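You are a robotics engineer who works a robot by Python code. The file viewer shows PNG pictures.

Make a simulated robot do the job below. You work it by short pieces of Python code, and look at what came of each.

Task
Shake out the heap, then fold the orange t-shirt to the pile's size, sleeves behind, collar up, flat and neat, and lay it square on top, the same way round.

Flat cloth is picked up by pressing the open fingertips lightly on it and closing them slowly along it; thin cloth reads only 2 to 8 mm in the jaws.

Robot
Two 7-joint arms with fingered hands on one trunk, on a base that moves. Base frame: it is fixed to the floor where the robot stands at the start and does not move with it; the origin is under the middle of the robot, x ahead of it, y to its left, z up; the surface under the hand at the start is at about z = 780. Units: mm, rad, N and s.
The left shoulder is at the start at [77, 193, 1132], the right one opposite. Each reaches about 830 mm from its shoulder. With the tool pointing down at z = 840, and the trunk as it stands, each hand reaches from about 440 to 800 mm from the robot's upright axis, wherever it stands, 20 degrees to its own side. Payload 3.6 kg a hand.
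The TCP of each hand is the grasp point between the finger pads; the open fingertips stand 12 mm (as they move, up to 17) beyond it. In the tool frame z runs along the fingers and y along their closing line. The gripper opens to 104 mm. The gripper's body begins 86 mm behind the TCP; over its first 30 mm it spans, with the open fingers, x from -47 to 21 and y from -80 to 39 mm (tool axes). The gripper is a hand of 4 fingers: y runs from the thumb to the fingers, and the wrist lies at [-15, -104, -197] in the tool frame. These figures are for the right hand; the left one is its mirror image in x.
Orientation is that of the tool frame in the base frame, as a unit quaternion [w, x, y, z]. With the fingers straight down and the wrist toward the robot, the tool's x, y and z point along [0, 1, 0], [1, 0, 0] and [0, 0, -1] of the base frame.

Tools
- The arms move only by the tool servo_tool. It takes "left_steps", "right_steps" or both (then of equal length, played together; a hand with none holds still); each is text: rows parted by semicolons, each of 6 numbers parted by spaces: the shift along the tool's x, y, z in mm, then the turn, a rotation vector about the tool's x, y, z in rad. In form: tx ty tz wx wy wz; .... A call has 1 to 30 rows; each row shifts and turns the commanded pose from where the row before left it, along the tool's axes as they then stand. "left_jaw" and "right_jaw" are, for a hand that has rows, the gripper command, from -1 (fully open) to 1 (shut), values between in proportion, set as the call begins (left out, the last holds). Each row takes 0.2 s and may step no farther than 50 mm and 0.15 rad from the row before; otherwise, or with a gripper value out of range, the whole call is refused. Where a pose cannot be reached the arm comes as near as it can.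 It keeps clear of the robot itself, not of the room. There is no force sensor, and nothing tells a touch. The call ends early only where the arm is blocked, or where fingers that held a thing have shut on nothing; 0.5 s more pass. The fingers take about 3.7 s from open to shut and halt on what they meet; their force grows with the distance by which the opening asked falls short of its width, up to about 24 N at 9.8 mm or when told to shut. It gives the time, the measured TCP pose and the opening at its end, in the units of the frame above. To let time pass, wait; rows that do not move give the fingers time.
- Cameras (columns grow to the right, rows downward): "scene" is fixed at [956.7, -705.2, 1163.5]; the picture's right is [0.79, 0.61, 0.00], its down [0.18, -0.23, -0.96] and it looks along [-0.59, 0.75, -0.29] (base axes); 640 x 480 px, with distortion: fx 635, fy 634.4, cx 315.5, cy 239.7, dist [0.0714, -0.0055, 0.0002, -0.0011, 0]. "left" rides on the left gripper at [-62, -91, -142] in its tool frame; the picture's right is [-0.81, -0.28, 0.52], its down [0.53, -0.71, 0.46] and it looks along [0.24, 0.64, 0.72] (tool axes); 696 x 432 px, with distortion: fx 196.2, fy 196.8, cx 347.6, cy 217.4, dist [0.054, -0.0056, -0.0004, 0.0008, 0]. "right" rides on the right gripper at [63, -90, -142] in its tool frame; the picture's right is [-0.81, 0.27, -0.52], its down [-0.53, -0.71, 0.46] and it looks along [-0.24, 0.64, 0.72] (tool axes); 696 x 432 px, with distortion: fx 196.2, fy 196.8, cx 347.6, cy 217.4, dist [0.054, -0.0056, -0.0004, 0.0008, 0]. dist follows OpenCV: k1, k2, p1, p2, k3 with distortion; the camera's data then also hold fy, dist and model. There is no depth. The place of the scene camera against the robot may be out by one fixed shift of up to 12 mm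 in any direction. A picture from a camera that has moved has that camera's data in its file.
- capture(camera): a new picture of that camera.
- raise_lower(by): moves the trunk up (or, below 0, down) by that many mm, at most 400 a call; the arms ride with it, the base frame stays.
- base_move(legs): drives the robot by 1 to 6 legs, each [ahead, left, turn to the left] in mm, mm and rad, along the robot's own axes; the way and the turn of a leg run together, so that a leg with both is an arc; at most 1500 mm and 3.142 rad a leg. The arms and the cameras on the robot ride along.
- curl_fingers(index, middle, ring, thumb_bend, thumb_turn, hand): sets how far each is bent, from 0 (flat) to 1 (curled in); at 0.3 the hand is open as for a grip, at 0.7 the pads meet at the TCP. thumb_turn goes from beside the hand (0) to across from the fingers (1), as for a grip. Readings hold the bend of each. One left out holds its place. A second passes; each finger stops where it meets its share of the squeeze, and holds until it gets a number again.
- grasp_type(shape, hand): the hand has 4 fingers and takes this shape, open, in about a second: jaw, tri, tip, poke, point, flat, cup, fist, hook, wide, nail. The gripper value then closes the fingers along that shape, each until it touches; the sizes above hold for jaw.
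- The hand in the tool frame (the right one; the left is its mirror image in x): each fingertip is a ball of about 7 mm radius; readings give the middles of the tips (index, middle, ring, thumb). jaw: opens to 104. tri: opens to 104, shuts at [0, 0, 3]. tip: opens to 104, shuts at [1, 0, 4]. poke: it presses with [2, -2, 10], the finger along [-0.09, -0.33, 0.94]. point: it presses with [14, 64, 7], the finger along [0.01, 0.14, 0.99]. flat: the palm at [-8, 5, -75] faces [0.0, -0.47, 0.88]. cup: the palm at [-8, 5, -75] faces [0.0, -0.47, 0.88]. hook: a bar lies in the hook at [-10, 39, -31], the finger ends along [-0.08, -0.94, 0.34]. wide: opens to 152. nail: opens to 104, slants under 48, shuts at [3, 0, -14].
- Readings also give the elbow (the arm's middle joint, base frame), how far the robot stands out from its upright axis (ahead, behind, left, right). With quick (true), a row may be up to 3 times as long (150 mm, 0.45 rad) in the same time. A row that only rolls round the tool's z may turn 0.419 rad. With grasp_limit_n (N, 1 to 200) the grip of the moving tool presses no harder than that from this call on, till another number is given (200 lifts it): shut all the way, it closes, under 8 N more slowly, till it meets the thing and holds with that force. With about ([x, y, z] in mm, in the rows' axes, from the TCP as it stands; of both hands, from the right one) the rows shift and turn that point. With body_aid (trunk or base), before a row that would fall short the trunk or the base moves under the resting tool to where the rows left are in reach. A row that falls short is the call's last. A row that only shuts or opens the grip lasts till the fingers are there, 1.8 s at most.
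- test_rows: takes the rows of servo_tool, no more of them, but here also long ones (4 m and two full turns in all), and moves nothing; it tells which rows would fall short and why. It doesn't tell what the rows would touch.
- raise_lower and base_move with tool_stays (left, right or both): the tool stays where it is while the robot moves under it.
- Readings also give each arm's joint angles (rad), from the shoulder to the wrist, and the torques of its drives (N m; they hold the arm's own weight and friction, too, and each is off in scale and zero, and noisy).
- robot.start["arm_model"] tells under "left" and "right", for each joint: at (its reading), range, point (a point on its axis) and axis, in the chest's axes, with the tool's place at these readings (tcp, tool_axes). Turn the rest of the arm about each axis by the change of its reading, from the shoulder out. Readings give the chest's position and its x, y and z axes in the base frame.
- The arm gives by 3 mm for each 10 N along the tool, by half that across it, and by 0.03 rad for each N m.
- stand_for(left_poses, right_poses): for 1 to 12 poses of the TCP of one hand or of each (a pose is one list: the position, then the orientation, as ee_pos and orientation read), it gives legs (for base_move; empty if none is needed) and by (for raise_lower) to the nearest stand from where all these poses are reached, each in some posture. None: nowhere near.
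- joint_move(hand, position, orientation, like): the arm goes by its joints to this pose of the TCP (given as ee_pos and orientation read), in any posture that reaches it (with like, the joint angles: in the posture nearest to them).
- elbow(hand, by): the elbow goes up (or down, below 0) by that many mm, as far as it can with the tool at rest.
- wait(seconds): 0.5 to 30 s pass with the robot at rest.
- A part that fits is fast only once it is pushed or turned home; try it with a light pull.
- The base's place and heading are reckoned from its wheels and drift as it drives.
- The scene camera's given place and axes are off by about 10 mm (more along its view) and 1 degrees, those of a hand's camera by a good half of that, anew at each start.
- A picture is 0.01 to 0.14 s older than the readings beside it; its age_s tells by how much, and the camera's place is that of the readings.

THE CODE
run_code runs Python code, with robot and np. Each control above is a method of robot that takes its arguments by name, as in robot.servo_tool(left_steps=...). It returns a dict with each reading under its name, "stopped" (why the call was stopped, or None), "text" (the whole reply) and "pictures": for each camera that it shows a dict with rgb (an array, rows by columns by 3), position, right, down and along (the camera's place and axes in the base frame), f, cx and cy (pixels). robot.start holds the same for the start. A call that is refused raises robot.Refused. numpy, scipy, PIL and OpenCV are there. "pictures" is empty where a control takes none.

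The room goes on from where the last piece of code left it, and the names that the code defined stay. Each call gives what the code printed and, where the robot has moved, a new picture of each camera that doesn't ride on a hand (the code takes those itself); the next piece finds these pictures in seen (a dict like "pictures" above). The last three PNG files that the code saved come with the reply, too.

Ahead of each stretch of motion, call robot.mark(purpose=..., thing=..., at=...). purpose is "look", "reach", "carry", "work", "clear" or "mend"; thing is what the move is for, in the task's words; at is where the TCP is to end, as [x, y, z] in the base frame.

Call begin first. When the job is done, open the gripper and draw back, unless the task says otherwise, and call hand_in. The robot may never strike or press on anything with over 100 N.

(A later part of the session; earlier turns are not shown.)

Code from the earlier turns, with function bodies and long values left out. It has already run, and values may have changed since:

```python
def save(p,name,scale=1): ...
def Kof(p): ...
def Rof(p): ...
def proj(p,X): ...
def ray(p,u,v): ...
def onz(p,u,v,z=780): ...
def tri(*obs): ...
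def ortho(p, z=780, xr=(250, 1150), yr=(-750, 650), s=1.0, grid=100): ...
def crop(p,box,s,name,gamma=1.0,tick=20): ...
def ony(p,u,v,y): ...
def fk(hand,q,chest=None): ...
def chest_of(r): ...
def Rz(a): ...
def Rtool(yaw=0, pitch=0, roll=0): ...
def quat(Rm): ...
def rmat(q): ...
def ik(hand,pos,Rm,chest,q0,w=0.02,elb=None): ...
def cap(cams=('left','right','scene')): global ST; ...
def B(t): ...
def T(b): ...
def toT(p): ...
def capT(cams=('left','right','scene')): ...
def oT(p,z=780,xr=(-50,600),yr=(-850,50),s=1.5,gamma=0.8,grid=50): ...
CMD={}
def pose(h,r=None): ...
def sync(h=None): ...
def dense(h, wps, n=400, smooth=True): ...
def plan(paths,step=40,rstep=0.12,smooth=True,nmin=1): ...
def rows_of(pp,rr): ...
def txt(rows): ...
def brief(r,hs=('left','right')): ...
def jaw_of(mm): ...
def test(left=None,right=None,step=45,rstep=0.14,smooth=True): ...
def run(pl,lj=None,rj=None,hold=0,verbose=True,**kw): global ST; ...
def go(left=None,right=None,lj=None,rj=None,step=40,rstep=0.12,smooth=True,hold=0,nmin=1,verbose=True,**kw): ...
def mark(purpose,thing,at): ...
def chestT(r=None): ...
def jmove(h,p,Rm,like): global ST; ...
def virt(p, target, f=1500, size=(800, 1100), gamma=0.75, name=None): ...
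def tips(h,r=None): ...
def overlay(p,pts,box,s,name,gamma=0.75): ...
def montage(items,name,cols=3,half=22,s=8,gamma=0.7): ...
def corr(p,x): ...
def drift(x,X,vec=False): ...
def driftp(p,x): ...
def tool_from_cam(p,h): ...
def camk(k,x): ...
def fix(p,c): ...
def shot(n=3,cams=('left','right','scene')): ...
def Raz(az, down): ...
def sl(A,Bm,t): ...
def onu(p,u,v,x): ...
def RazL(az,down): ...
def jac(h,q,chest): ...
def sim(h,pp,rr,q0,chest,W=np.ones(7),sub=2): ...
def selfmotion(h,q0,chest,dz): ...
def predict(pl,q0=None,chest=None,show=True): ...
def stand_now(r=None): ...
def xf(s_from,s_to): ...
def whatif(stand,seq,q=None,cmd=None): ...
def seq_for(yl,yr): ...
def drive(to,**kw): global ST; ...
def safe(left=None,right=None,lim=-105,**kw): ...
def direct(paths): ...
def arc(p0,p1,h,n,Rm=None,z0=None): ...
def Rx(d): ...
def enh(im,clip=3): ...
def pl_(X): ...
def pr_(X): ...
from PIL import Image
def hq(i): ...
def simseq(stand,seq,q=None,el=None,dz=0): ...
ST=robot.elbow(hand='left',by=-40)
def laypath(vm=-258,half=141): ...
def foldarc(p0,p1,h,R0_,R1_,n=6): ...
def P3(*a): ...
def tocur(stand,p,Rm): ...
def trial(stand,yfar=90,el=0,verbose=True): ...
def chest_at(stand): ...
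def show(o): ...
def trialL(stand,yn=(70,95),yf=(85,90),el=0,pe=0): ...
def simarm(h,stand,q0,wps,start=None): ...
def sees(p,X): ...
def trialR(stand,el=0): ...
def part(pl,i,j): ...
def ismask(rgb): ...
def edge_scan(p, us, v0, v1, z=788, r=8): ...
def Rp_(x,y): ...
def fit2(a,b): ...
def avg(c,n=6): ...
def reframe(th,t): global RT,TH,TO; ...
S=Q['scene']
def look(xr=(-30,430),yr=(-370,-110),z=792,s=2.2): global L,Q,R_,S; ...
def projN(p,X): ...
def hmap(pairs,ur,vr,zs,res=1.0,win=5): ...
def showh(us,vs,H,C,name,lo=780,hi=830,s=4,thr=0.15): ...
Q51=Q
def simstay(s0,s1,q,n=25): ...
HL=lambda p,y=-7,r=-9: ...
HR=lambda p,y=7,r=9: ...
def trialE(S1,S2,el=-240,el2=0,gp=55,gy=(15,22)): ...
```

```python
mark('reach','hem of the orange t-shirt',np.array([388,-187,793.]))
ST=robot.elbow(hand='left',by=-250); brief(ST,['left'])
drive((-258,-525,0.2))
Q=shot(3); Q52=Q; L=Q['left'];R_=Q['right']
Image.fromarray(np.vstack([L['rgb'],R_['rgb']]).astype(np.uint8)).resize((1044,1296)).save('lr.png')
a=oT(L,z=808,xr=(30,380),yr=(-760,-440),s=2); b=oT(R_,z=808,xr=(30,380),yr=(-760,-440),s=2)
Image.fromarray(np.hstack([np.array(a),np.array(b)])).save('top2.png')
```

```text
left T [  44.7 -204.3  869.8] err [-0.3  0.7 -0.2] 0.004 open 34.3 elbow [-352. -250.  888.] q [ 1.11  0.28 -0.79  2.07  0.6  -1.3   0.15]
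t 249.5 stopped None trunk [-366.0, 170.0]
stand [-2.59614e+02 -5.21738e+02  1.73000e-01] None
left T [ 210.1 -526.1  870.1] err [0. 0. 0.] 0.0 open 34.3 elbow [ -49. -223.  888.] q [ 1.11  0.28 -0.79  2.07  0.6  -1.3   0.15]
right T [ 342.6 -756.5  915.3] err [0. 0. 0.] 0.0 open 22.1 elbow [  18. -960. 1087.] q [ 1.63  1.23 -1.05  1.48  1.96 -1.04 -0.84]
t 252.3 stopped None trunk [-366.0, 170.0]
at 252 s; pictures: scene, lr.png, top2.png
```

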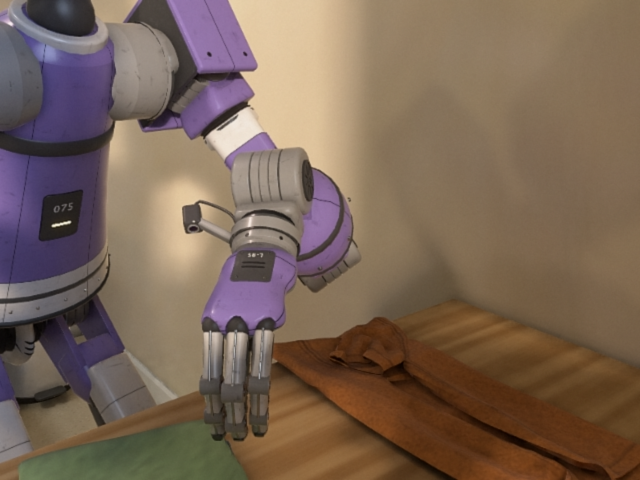

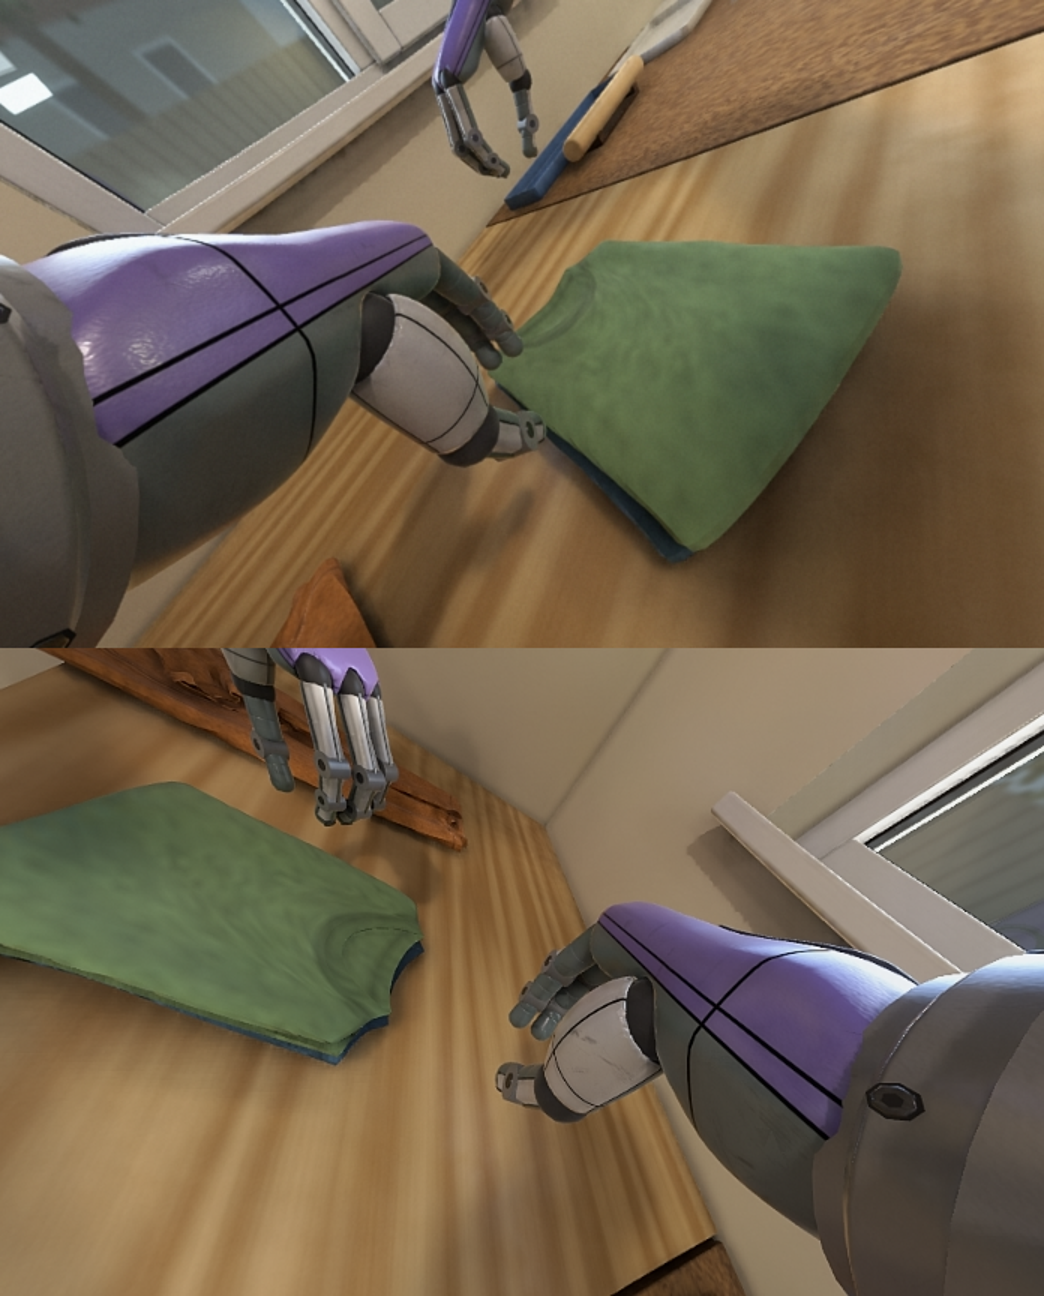

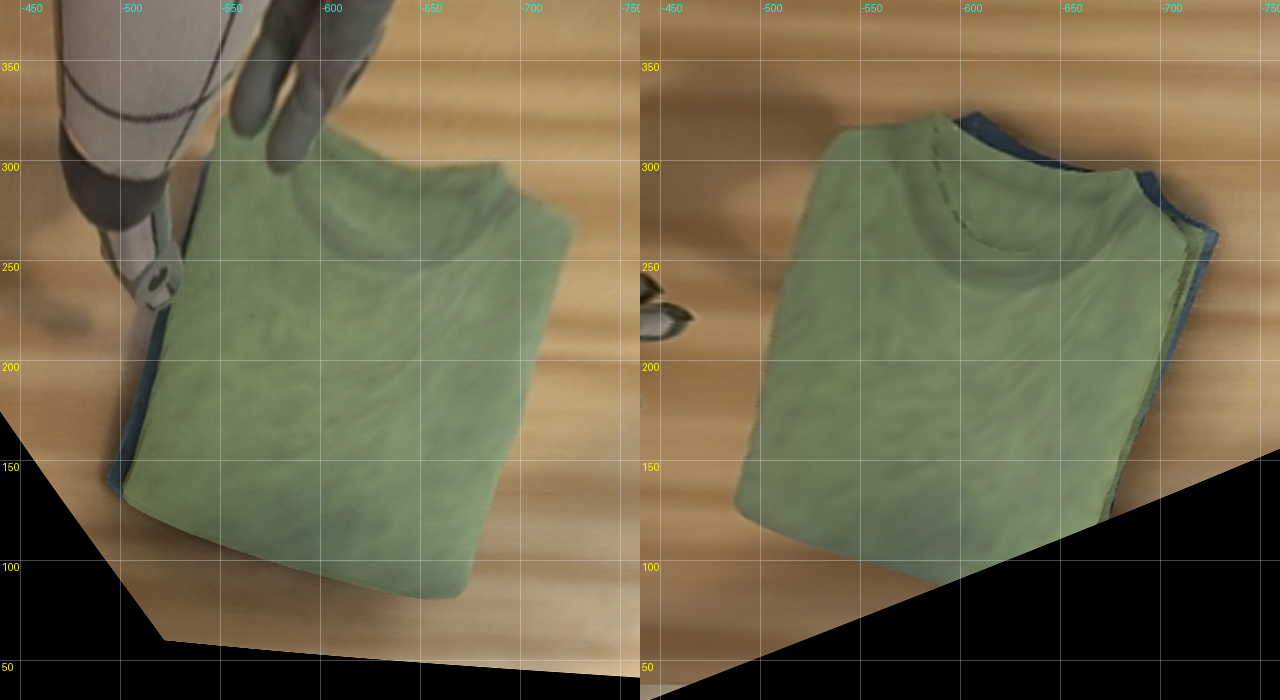

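```python
pl=safe(left=[(P3(290,-350,890),Rtool(-25,6)),(P3(368,-198,868),HL(1))],right=[(P3(345,-560,905),Rtool(35,4)),(P3(368,-338,868),HR(1))],step=45,rstep=0.13)
print(np.linalg.norm(pl['left'][0]-pl['right'][0],axis=1).round())
r=run(pl,lj=26,rj=26)
look(xr=(250,440),yr=(-380,-140),z=788,s=3); Q53=Q
```

```text
left rows 10 elbow v max -145.0 z min 898.0 end [ -14. -146.  972.] wrist v max -140.0 err 0.0 q [ 1.4   0.49 -0.43  1.26  0.87 -1.27 -0.02]
right rows 10 elbow v max -660.0 z min 1038.0 end [ 145. -660. 1038.] wrist v max -396.0 err 0.0 q [ 1.77  0.13 -1.31  1.26  0.62 -1.26  1.24]
[270. 259. 248. 237. 226. 213. 200. 187. 172. 157. 140.]
left T [ 368.2 -198.   868.1] err [ 0.2 -0.   0.1] 0.008 open 25.2 elbow [ -12. -146.  973.] q [ 1.41  0.49 -0.42  1.25  0.87 -1.28 -0.02]
right T [ 367.8 -337.3  867.8] err [-0.2  0.7 -0.2] 0.006 open 25.2 elbow [ 143. -657. 1035.] q [ 1.76  0.12 -1.28  1.25  0.6  -1.28  1.22]
t 254.8 stopped None trunk [-366.0, 170.0]
at 255 s; pictures: scene, top.png, lr.png
```

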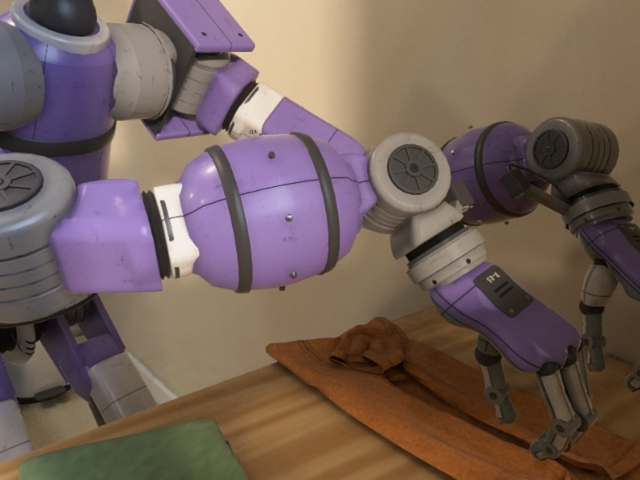

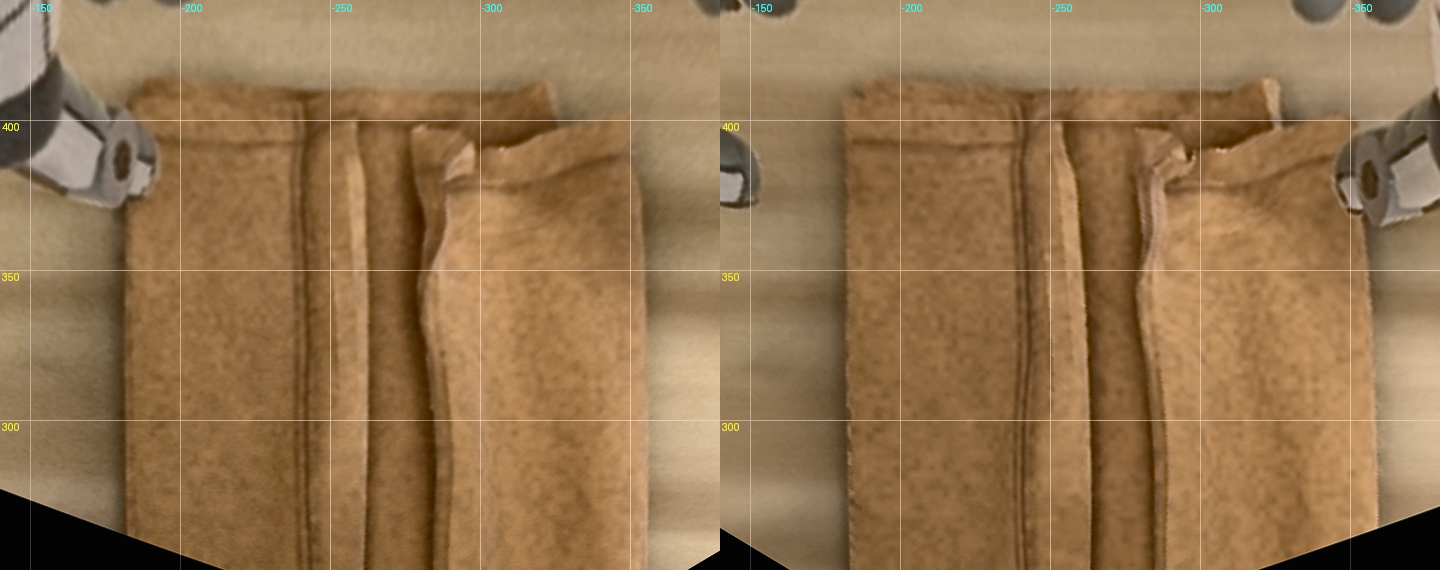

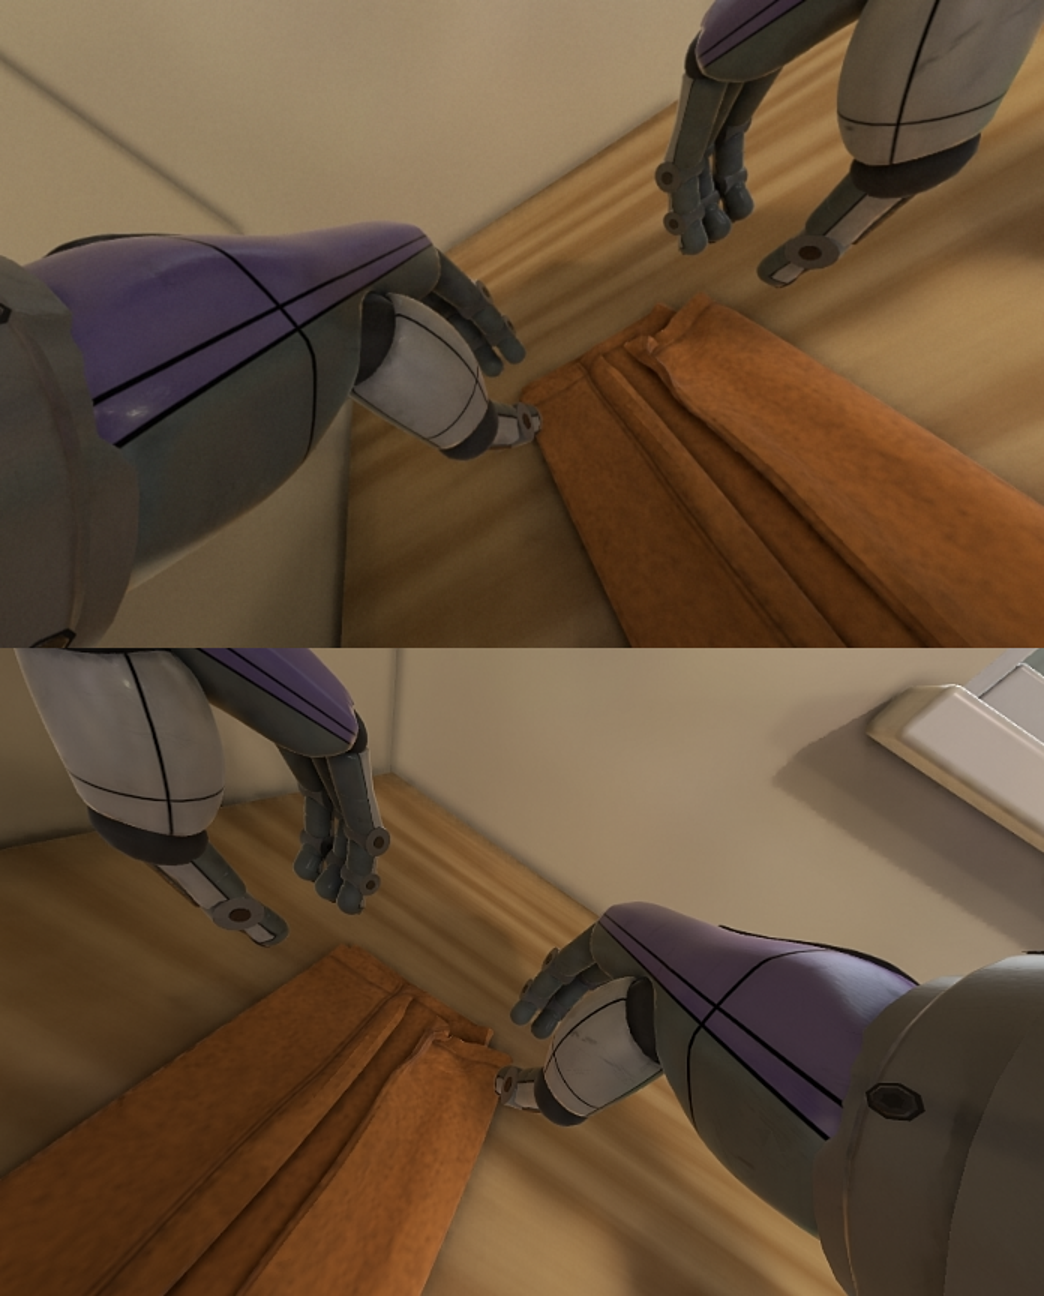

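```python
reframe(-0.011,(9.0,-6.5))
print(stand_now())
mark('reach','hem of the orange t-shirt',np.array([390,-188,792.]))
pl=safe(left=[(P3(388,-188,825),HL(1)),(P3(390,-188,803),HL(1))],right=[(P3(384,-322,825),HR(1)),(P3(386,-322,803),HR(1))],step=22)
r=run(pl)
ST=robot.elbow(hand='left',by=-32); brief(ST,['left'])
look(xr=(300,440),yr=(-380,-140),z=788,s=3)
crop(L,(280,190,440,330),4,'cl.png',gamma=0.6); crop(R_,(260,190,420,330),4,'cr.png',gamma=0.6)
Image.fromarray(np.hstack([np.array(Image.open('cl.png')),np.array(Image.open('cr.png'))])).save('c2.png')
a=oT(L,z=786,xr=(300,440),yr=(-380,-140),s=3,gamma=.6,grid=10); b=oT(R_,z=786,xr=(300,440),yr=(-380,-140),s=3,gamma=.6,grid=10)
Image.fromarray(np.hstack([np.array(a),np.array(b)])).save('top.png')
print(tips('left').round(1)); print(tips('right').round(1))
```

```text
[-2.62979893e+02 -5.17968177e+02  1.83654626e-01]
left rows 4 elbow v max -150.0 z min 970.0 end [  -1. -167.  970.] wrist v max -130.0 err 0.0 q [ 1.43  0.39 -0.45  0.95  0.87 -1.08 -0.19]
right rows 4 elbow v max -626.0 z min 1014.0 end [ 129. -626. 1014.] wrist v max -380.0 err 0.0 q [ 1.69  0.04 -1.31  1.    0.55 -1.08  1.19]
left T [ 390.3 -187.2  803. ] err [ 0.3  0.8 -0. ] 0.007 open 25.2 elbow [  -3. -167.  969.] q [ 1.43  0.39 -0.44  0.96  0.87 -1.08 -0.19]
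right T [ 386.4 -321.4  803.4] err [0.4 0.6 0.4] 0.006 open 25.2 elbow [ 129. -626. 1015.] q [ 1.7   0.04 -1.32  1.01  0.56 -1.07  1.19]
t 256.1 stopped None trunk [-366.0, 170.0]
left T [ 390.2 -187.1  802.6] err [ 0.2  0.9 -0.4] 0.006 open 25.2 elbow [   7. -205.  953.] q [ 1.38  0.22 -0.09  0.96  0.6  -1.2  -0.34]
t 257.0 stopped None trunk [-366.0, 170.0]
[[ 409.3 -195.8  800.9]
 [ 411.4 -178.9  797.7]
 [ 414.3 -163.4  799.1]
 [ 369.3 -185.5  798.7]]
[[ 405.5 -312.9  801.2]
 [ 407.3 -329.7  799.3]
 [ 411.  -346.7  799. ]
 [ 366.1 -324.6  799.8]]
at 257 s; pictures: scene, cr.png, c2.png, top.png
```

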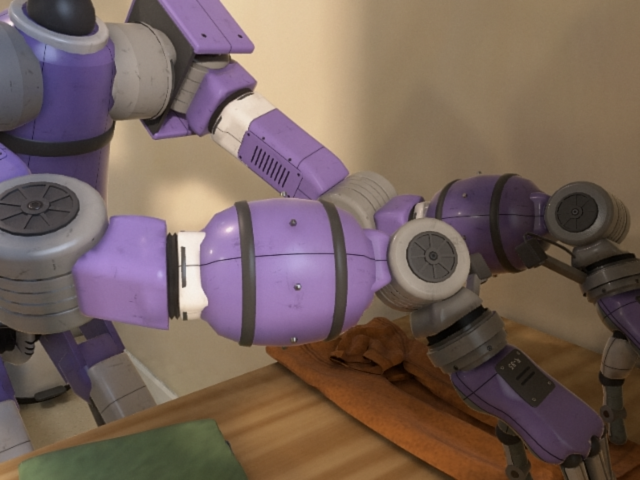

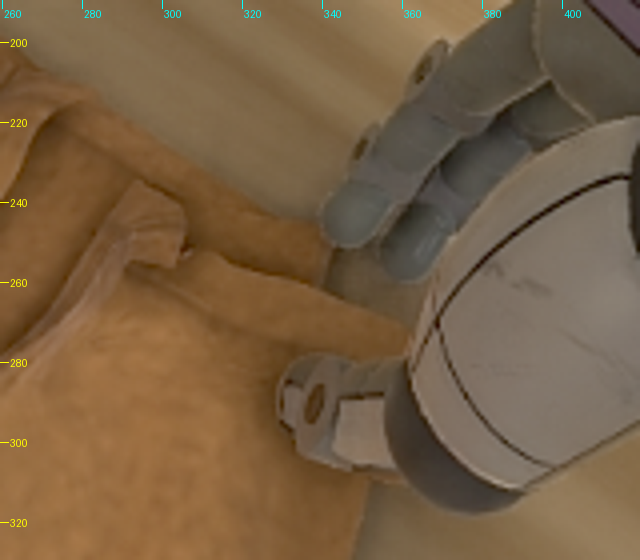

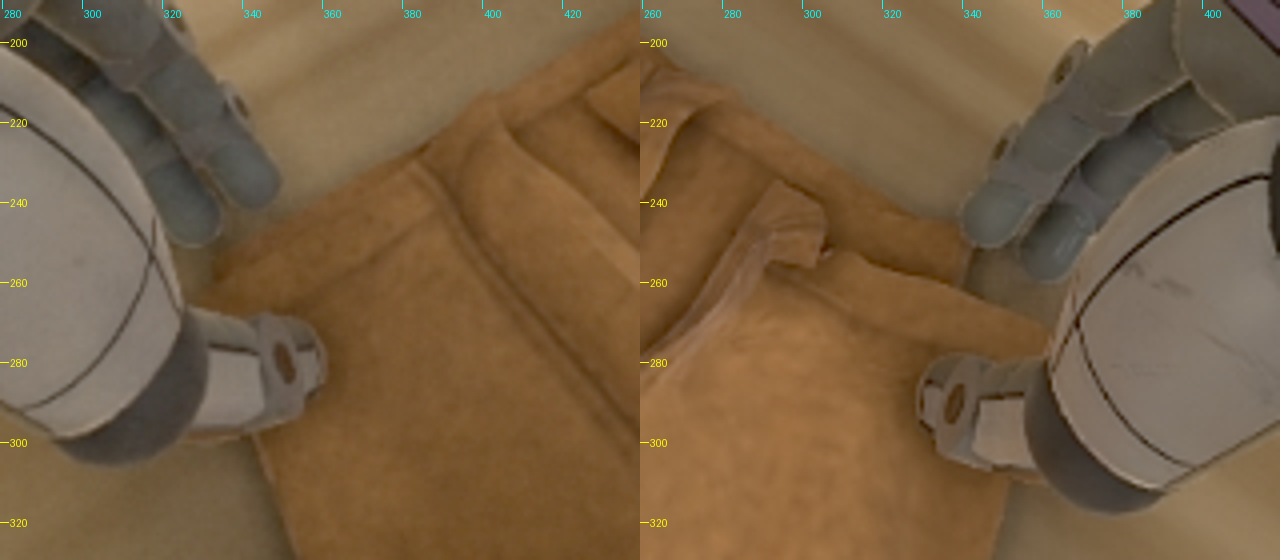

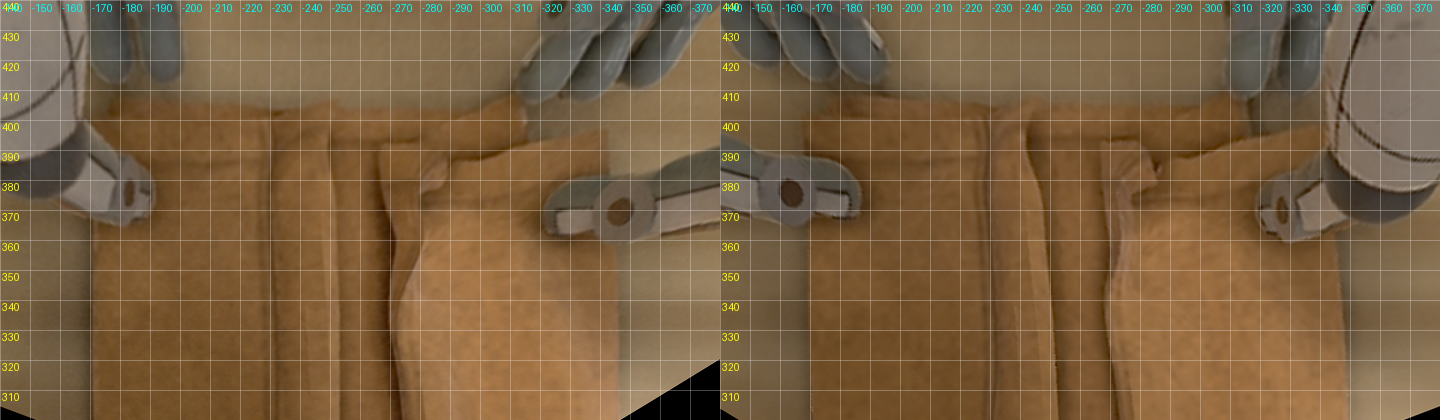

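```python
r=go(left=[(P3(392,-189,791.5),None)],right=[(P3(386,-322,790.5),None)],nmin=2)
r=go(left=[(None,None)],right=[(None,None)],lj=0,rj=0)
mark('work','fold the orange t-shirt in half',np.array([20,-189,830.]))
pl=safe(left=[(P3(389,-189,825),HL(2)),(P3(376,-189,865),HL(4))],right=[(P3(383,-322,825),HR(2)),(P3(370,-322,865),HR(4))],step=20)
r=run(pl)
look(xr=(200,440),yr=(-380,-140),z=788,s=3)
crop(S,(400,280,640,480),4,'s.png',gamma=0.55)
```

```text
left T [ 392.4 -188.4  794.9] err [0.4 0.6 3.4] 0.006 open 25.9 elbow [   8. -207.  954.] q [ 1.39  0.22 -0.09  0.92  0.6  -1.17 -0.35]
right T [ 385.9 -322.1  794.7] err [-0.1 -0.1  4.2] 0.008 open 25.7 elbow [ 127. -625. 1011.] q [ 1.68  0.03 -1.32  0.98  0.55 -1.04  1.19]
t 257.8 stopped None trunk [-366.0, 170.0]
left T [ 391.9 -188.5  793.5] err [-0.1  0.5  2. ] 0.009 open 0.0 elbow [   8. -207.  953.] q [ 1.38  0.22 -0.09  0.92  0.6  -1.17 -0.36]
right T [ 385.6 -321.1  795. ] err [-0.4  0.9  4.5] 0.009 open 0.0 elbow [ 127. -625. 1011.] q [ 1.68  0.03 -1.32  0.98  0.55 -1.04  1.2 ]
t 259.9 stopped None trunk [-366.0, 170.0]
left rows 4 elbow v max -196.0 z min 948.0 end [  -3. -196.  948.] wrist v max -130.0 err 0.0 q [ 1.35  0.26 -0.07  1.21  0.6  -1.35 -0.24]
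right rows 4 elbow v max -628.0 z min 1017.0 end [ 139. -646. 1033.] wrist v max -380.0 err 0.0 q [ 1.75  0.11 -1.3   1.24  0.54 -1.24  1.27]
left T [ 375.2 -188.9  864. ] err [-0.8  0.1 -1. ] 0.006 open 0.0 elbow [  -5. -195.  944.] q [ 1.34  0.26 -0.07  1.23  0.6  -1.35 -0.23]
right T [ 370.1 -322.   865.1] err [ 0.1 -0.   0.1] 0.003 open 0.0 elbow [ 141. -647. 1035.] q [ 1.76  0.11 -1.32  1.25  0.55 -1.24  1.28]
t 261.4 stopped None trunk [-366.0, 170.0]
at 262 s; pictures: scene, top.png, lr.png, s.png
```

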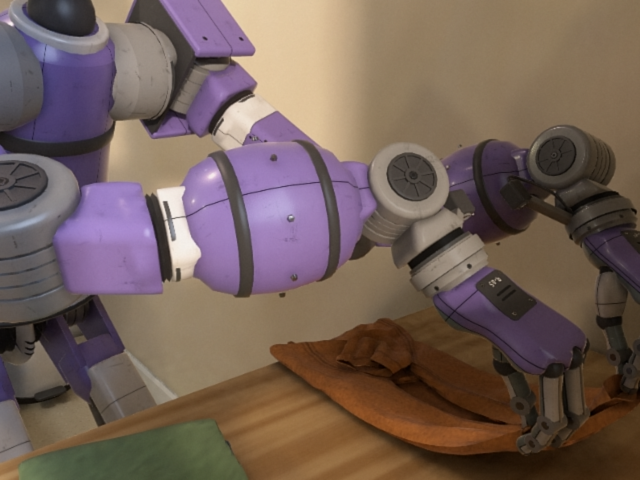

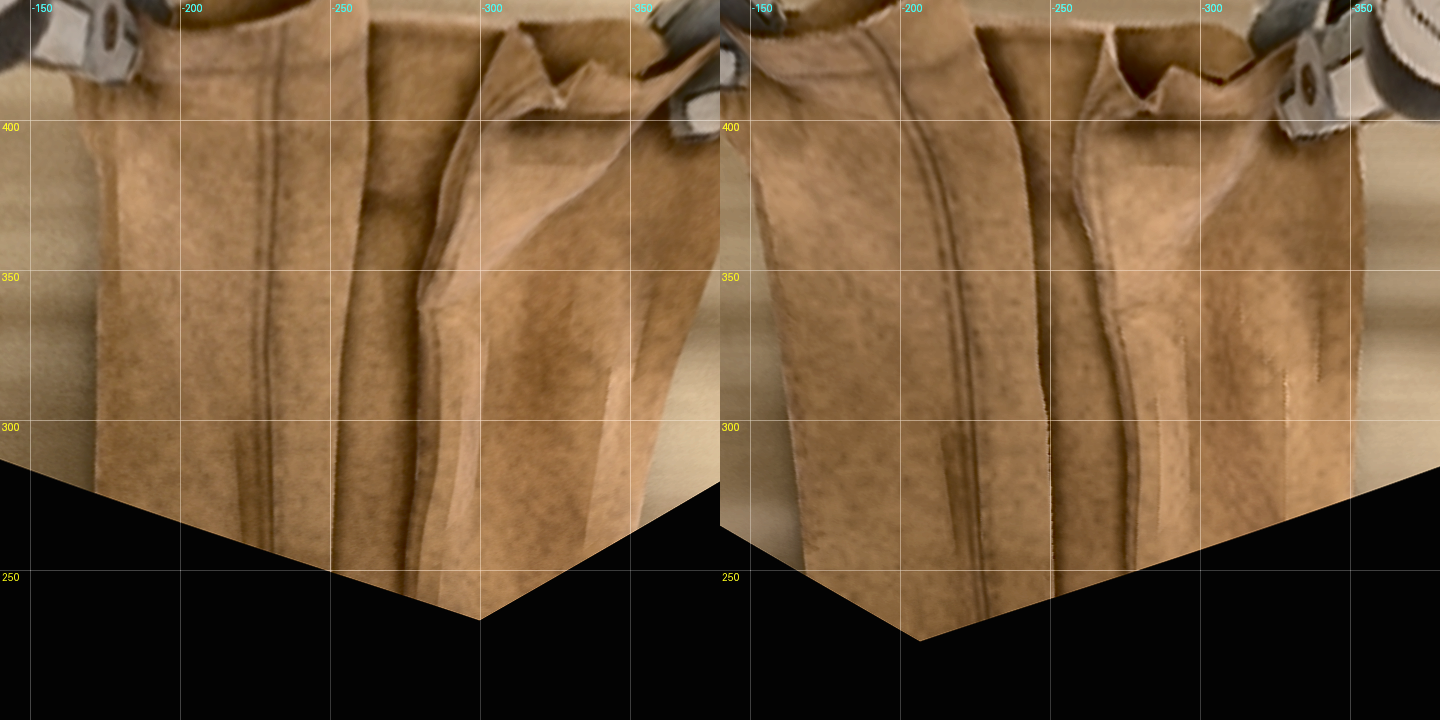

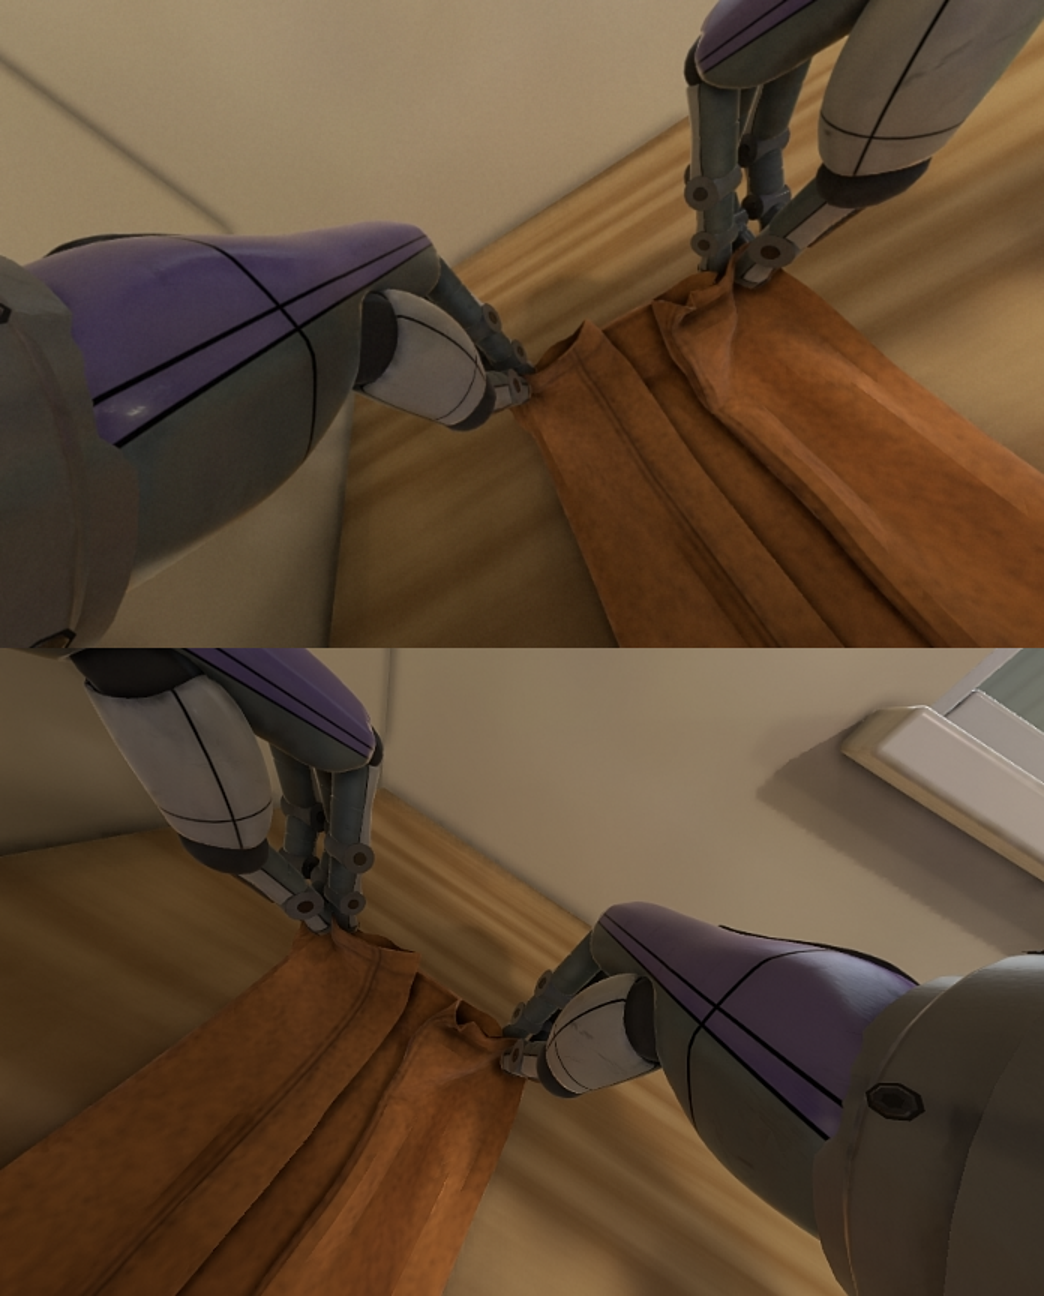

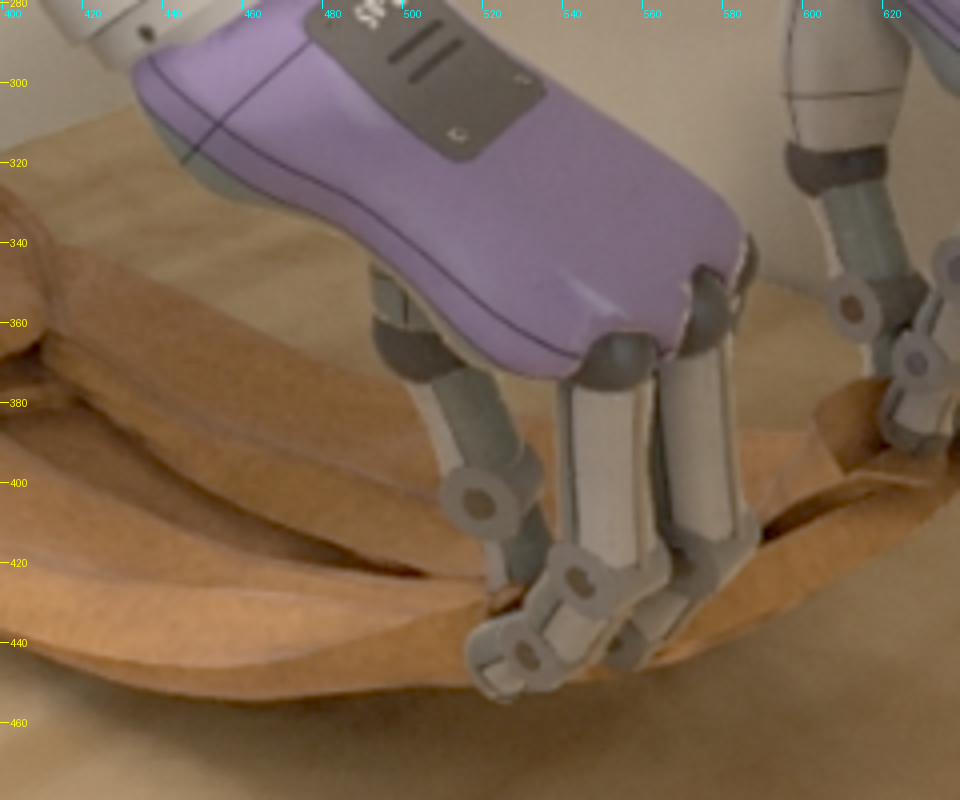

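```python
pl=safe(left=[(P3(338,-189,908),HL(8)),(P3(287,-188,938),HL(14))],right=[(P3(334,-322,908),HR(8)),(P3(285,-321,938),HR(14))],step=22)
r=run(pl)
Qa=shot(2)
crop(Qa['scene'],(240,240,640,480),3,'s0.png',gamma=0.55)
s0=stand_now(); print(s0)
o,q=simseq(np.array([s0[0]-190,s0[1],s0[2]]),[('down',{'left':[(P3(55,-187,885),HL(20)),(P3(28,-186,835),HL(22))],'right':[(P3(57,-320,885),HR(20)),(P3(30,-319,835),HR(22))]})]); show(o)
```

```text
left rows 6 elbow v max -178.0 z min 900.0 end [ -66. -178.  900.] wrist v max -129.0 err 0.0 q [ 1.1   0.34  0.09  1.84  0.69 -1.54 -0.08]
right rows 6 elbow v max -653.0 z min 1038.0 end [ 147. -664. 1045.] wrist v max -380.0 err 0.0 q [ 1.8   0.17 -1.35  1.74  0.39 -1.61  1.53]
left T [ 286.  -187.4  936.6] err [-1.   0.6 -1.4] 0.008 open 0.0 elbow [ -66. -181.  898.] q [ 1.09  0.33  0.1   1.84  0.69 -1.54 -0.1 ]
right T [ 285.7 -322.1  938.2] err [ 0.7 -1.1  0.2] 0.008 open 0.0 elbow [ 147. -666. 1043.] q [ 1.79  0.18 -1.34  1.75  0.38 -1.6   1.53]
t 263.2 stopped None trunk [-366.0, 170.0]
[-2.62979893e+02 -5.17968177e+02  1.83654626e-01]
    down left {'err': 0.0, 'ev': -188, 'wv': -128, 'ez': 836, 'wr': 500, 'er': 306, 'q': [0.62, 0.26, 0.28, 2.02, 0.78, -1.22, -0.31]}
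    down right {'err': 0.0, 'ev': -658, 'wv': -377, 'ez': 979, 'wr': 346, 'er': 406, 'q': [1.6, 0.14, -1.62, 1.83, -0.0, -1.67, 1.78]}
at 263 s; pictures: scene, s0.png
```

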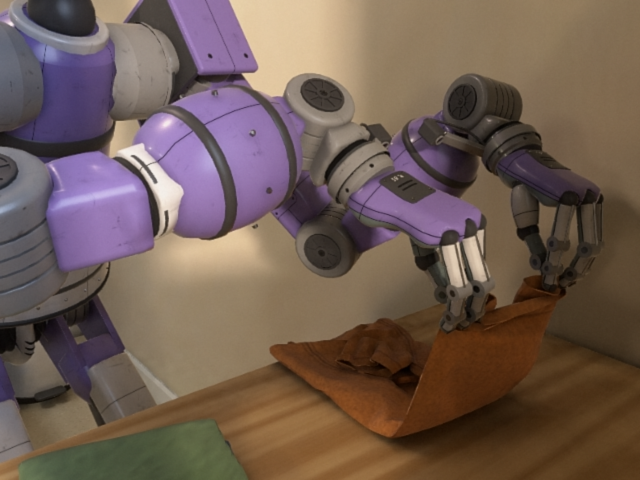

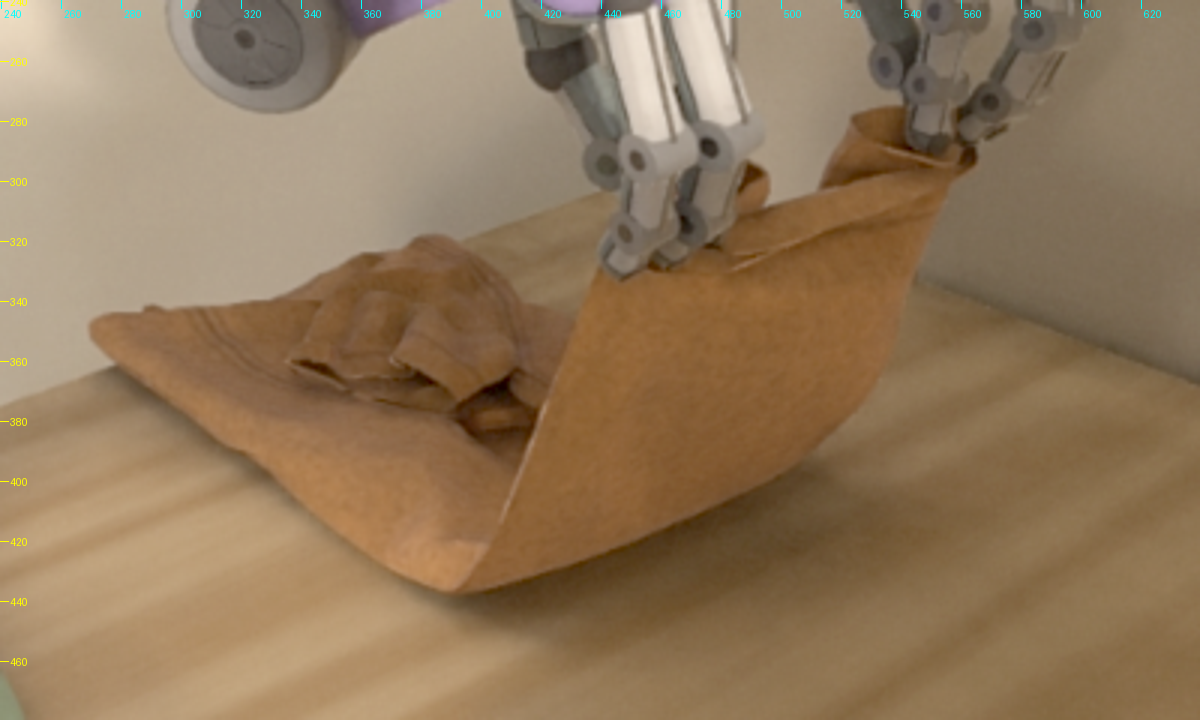

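```python
def onv(p,x,y,v):
    a=onz(p,x,y,780); d=a-p['position']; return p['position']+d*(v-p['position'][1])/d[1]
Sa=Qa['scene']
print('kink R',onv(Sa,393,436,-352).round(),'R corner',onv(Sa,270,349,-341).round(),'before',onv(Q51['scene'],265.5,349,-341).round())
print('L side',onv(Sa,527,375,-175).round(),onv(Sa,505,396,-175).round())
```

```text
kink R [ 232. -352.  799.] R corner [   5. -341.  799.] before [  -6. -341.  795.]
L side [ 260. -175.  817.] [ 236. -175.  780.]
at 263 s; pictures: none, as the robot has not moved
```

```python
pl=safe(left=[(P3(268,-187,962),HL(16)),(P3(250,-187,980),HL(18))],right=[(P3(268,-320,960),HR(16)),(P3(250,-320,977),HR(18))],step=18)
r=run(pl)
s0=stand_now()
drive((s0[0]-85,s0[1],s0[2]))
Qa=shot(2); Sa=Qa['scene']
crop(Sa,(240,240,640,480),3,'s0.png',gamma=0.55)
Image.fromarray(np.vstack([Qa['left']['rgb'],Qa['right']['rgb']]).astype(np.uint8)).resize((1044,1296)).save('lr.png')
```

```text
left rows 4 elbow v max -173.0 z min 897.0 end [ -76. -173.  897.] wrist v max -128.0 err 0.0 q [ 1.07  0.36  0.19  2.02  0.74 -1.64 -0.03]
right rows 4 elbow v max -654.0 z min 1047.0 end [ 149. -654. 1057.] wrist v max -378.0 err 0.0 q [ 1.84  0.14 -1.34  1.88  0.36 -1.77  1.58]
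left T [ 249.2 -186.6  978.3] err [-0.8  0.4 -1.7] 0.008 open 0.0 elbow [ -79. -172.  895.] q [ 1.05  0.36  0.19  2.03  0.74 -1.63 -0.02]
right T [ 249.9 -321.   977. ] err [-0.1 -1.  -0. ] 0.009 open 0.0 elbow [ 148. -656. 1053.] q [ 1.83  0.14 -1.33  1.89  0.34 -1.77  1.57]
t 264.6 stopped None trunk [-366.0, 170.0]
stand [-3.47229e+02 -5.20170e+02  1.83000e-01] None
left T [ 163.9 -187.4  978.9] err [0. 0. 0.] 0.0 open 0.0 elbow [-163. -172.  895.] q [ 1.05  0.36  0.19  2.03  0.75 -1.63 -0.02]
right T [ 165.8 -321.6  977.5] err [0. 0. 0.] 0.0 open 0.0 elbow [  64. -657. 1054.] q [ 1.83  0.14 -1.33  1.89  0.35 -1.77  1.57]
t 266.0 stopped None trunk [-366.0, 170.0]
at 267 s; pictures: scene, s0.png, lr.png
```

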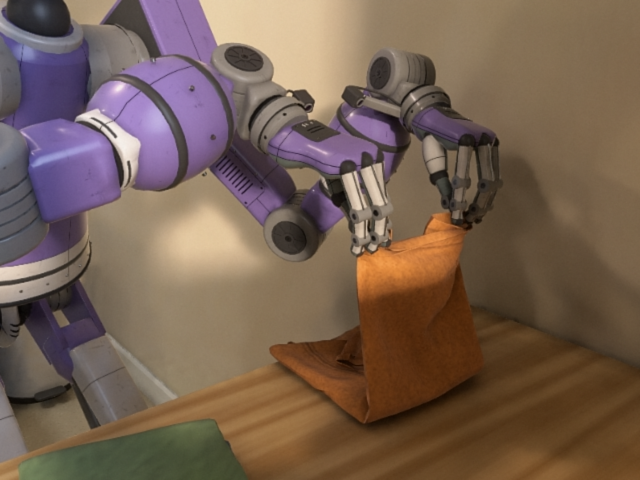

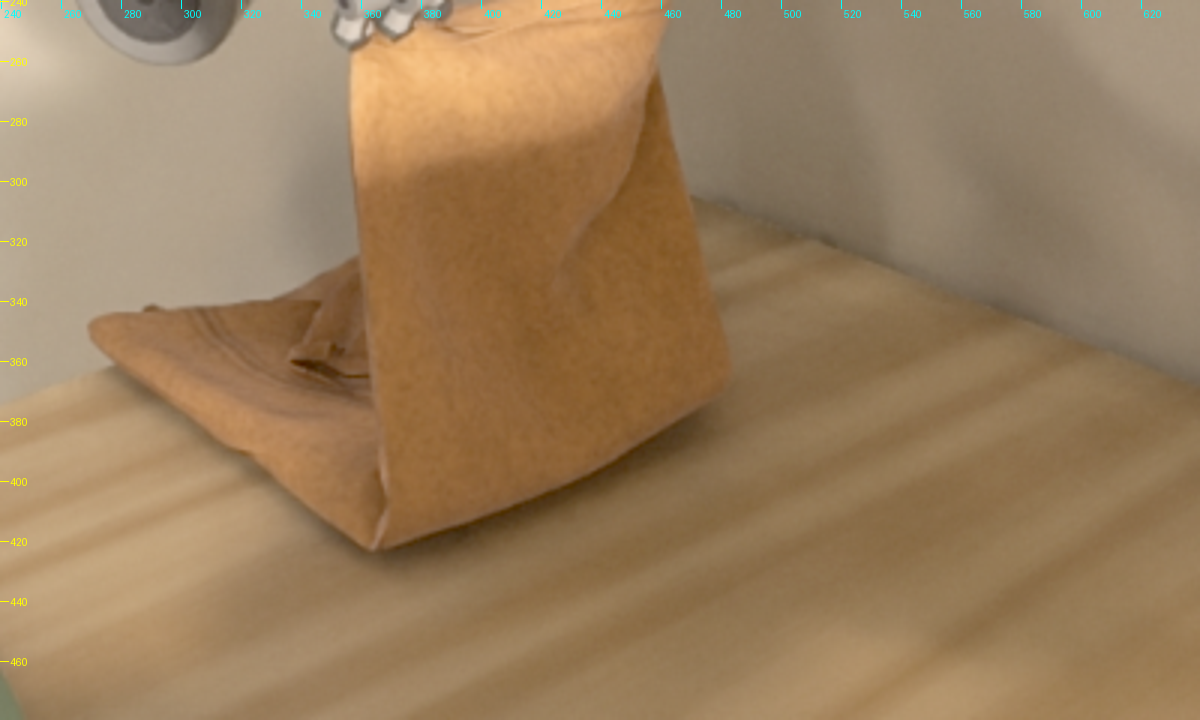

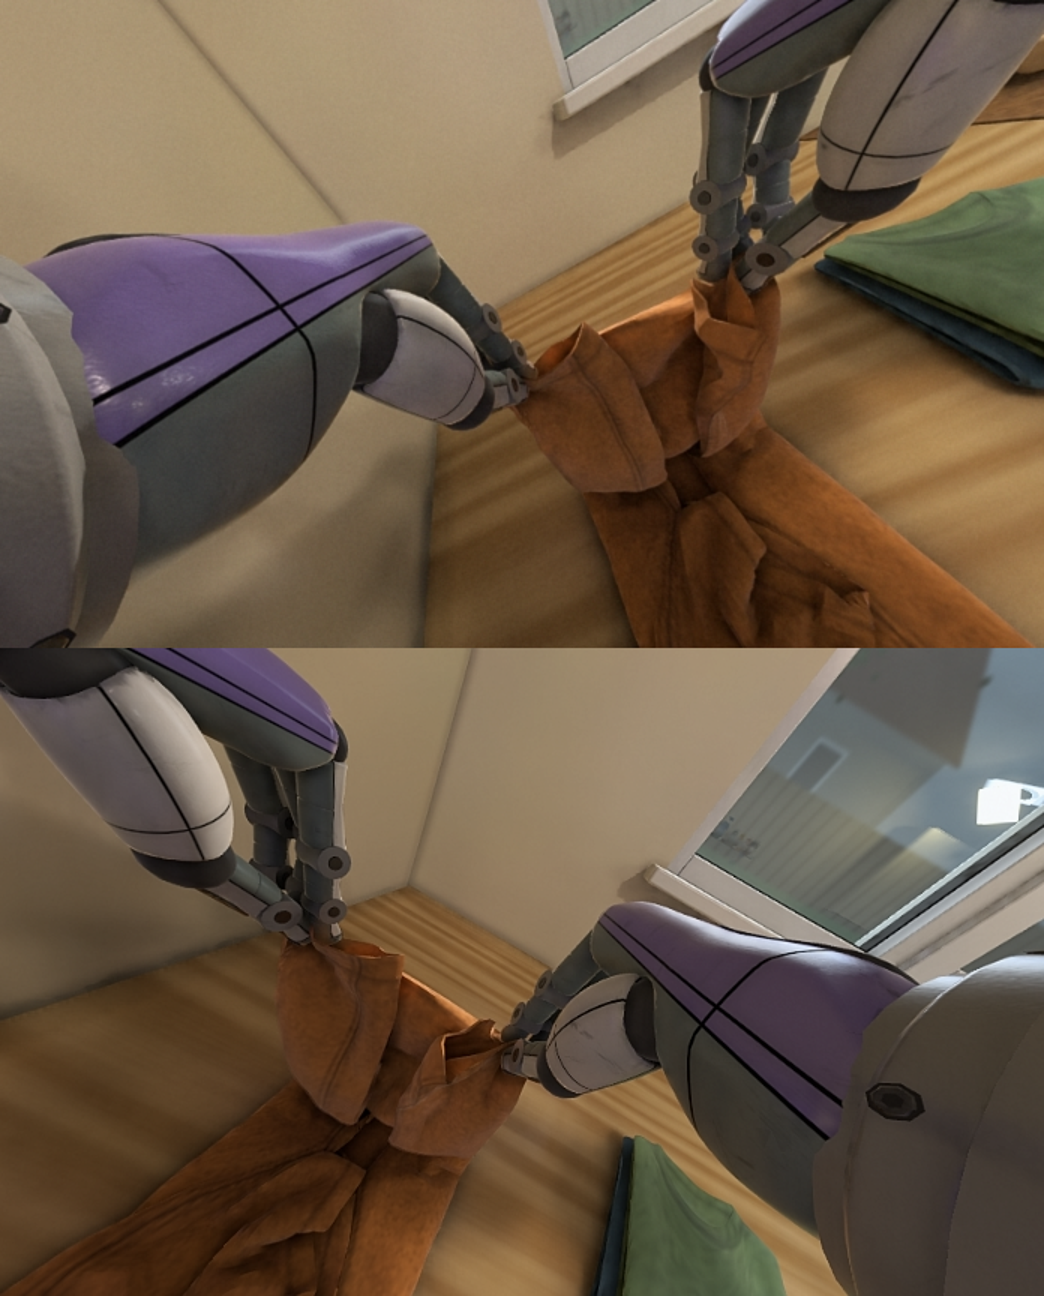

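```python
import inspect
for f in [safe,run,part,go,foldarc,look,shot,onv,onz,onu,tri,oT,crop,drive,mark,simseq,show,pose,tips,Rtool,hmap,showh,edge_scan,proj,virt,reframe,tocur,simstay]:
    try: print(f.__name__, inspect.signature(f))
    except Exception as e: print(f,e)
print(pose('left'));print(pose('right'))
print(tips('left'));print(tips('right'))
S=shot('scene');L=shot('left');R_=shot('right')
print(type(S), S.keys() if isinstance(S,dict) else None)
crop(S,(200,200,640,480),3,'sc.png',0.8)
print(onv(S,364,422,-345),onv(S,482,368,-175))
```

```text
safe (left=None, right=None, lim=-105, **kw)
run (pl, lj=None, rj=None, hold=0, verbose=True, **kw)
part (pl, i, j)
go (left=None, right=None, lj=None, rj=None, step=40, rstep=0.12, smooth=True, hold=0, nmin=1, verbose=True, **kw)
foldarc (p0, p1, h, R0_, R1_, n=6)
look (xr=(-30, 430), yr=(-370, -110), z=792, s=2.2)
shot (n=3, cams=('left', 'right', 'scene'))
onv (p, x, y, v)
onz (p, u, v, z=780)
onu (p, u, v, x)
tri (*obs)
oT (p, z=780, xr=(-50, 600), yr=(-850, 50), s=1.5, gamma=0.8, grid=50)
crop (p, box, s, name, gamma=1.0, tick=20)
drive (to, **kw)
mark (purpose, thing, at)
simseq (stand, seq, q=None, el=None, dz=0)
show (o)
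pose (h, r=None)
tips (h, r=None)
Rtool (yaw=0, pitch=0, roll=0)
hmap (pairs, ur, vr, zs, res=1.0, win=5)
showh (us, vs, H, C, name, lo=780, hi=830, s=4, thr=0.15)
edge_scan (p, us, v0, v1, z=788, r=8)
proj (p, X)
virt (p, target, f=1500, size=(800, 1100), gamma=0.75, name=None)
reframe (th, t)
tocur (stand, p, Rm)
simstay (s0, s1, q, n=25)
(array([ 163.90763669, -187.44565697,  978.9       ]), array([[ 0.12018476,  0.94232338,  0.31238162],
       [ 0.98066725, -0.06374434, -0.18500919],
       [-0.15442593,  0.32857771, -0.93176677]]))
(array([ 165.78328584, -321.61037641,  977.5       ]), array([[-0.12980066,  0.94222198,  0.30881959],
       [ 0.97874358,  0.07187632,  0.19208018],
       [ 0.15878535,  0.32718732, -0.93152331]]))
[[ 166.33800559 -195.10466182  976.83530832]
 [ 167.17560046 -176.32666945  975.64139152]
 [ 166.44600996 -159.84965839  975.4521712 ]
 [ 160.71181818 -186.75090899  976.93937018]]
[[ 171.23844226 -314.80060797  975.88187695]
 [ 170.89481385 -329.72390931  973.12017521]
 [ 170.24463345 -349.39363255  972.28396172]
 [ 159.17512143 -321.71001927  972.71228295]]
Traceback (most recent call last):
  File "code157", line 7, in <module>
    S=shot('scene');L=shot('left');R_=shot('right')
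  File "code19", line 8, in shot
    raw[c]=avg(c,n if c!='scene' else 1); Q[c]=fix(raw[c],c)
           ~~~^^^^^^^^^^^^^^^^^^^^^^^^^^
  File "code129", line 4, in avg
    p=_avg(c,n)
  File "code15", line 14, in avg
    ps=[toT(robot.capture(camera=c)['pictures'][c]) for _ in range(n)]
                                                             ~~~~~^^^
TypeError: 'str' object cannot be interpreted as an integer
at 267 s; pictures: none, as the robot has not moved
```

```python
look()
crop(S,(200,200,640,480),3,'sc.png',0.8)
print(onv(S,364,422,-345),onv(S,482,368,-175))
```

```text
[ 183.22757802 -345.          786.56007075] [ 202.25255149 -175.          800.67540608]
at 267 s; pictures: top.png, lr.png, sc.png
```

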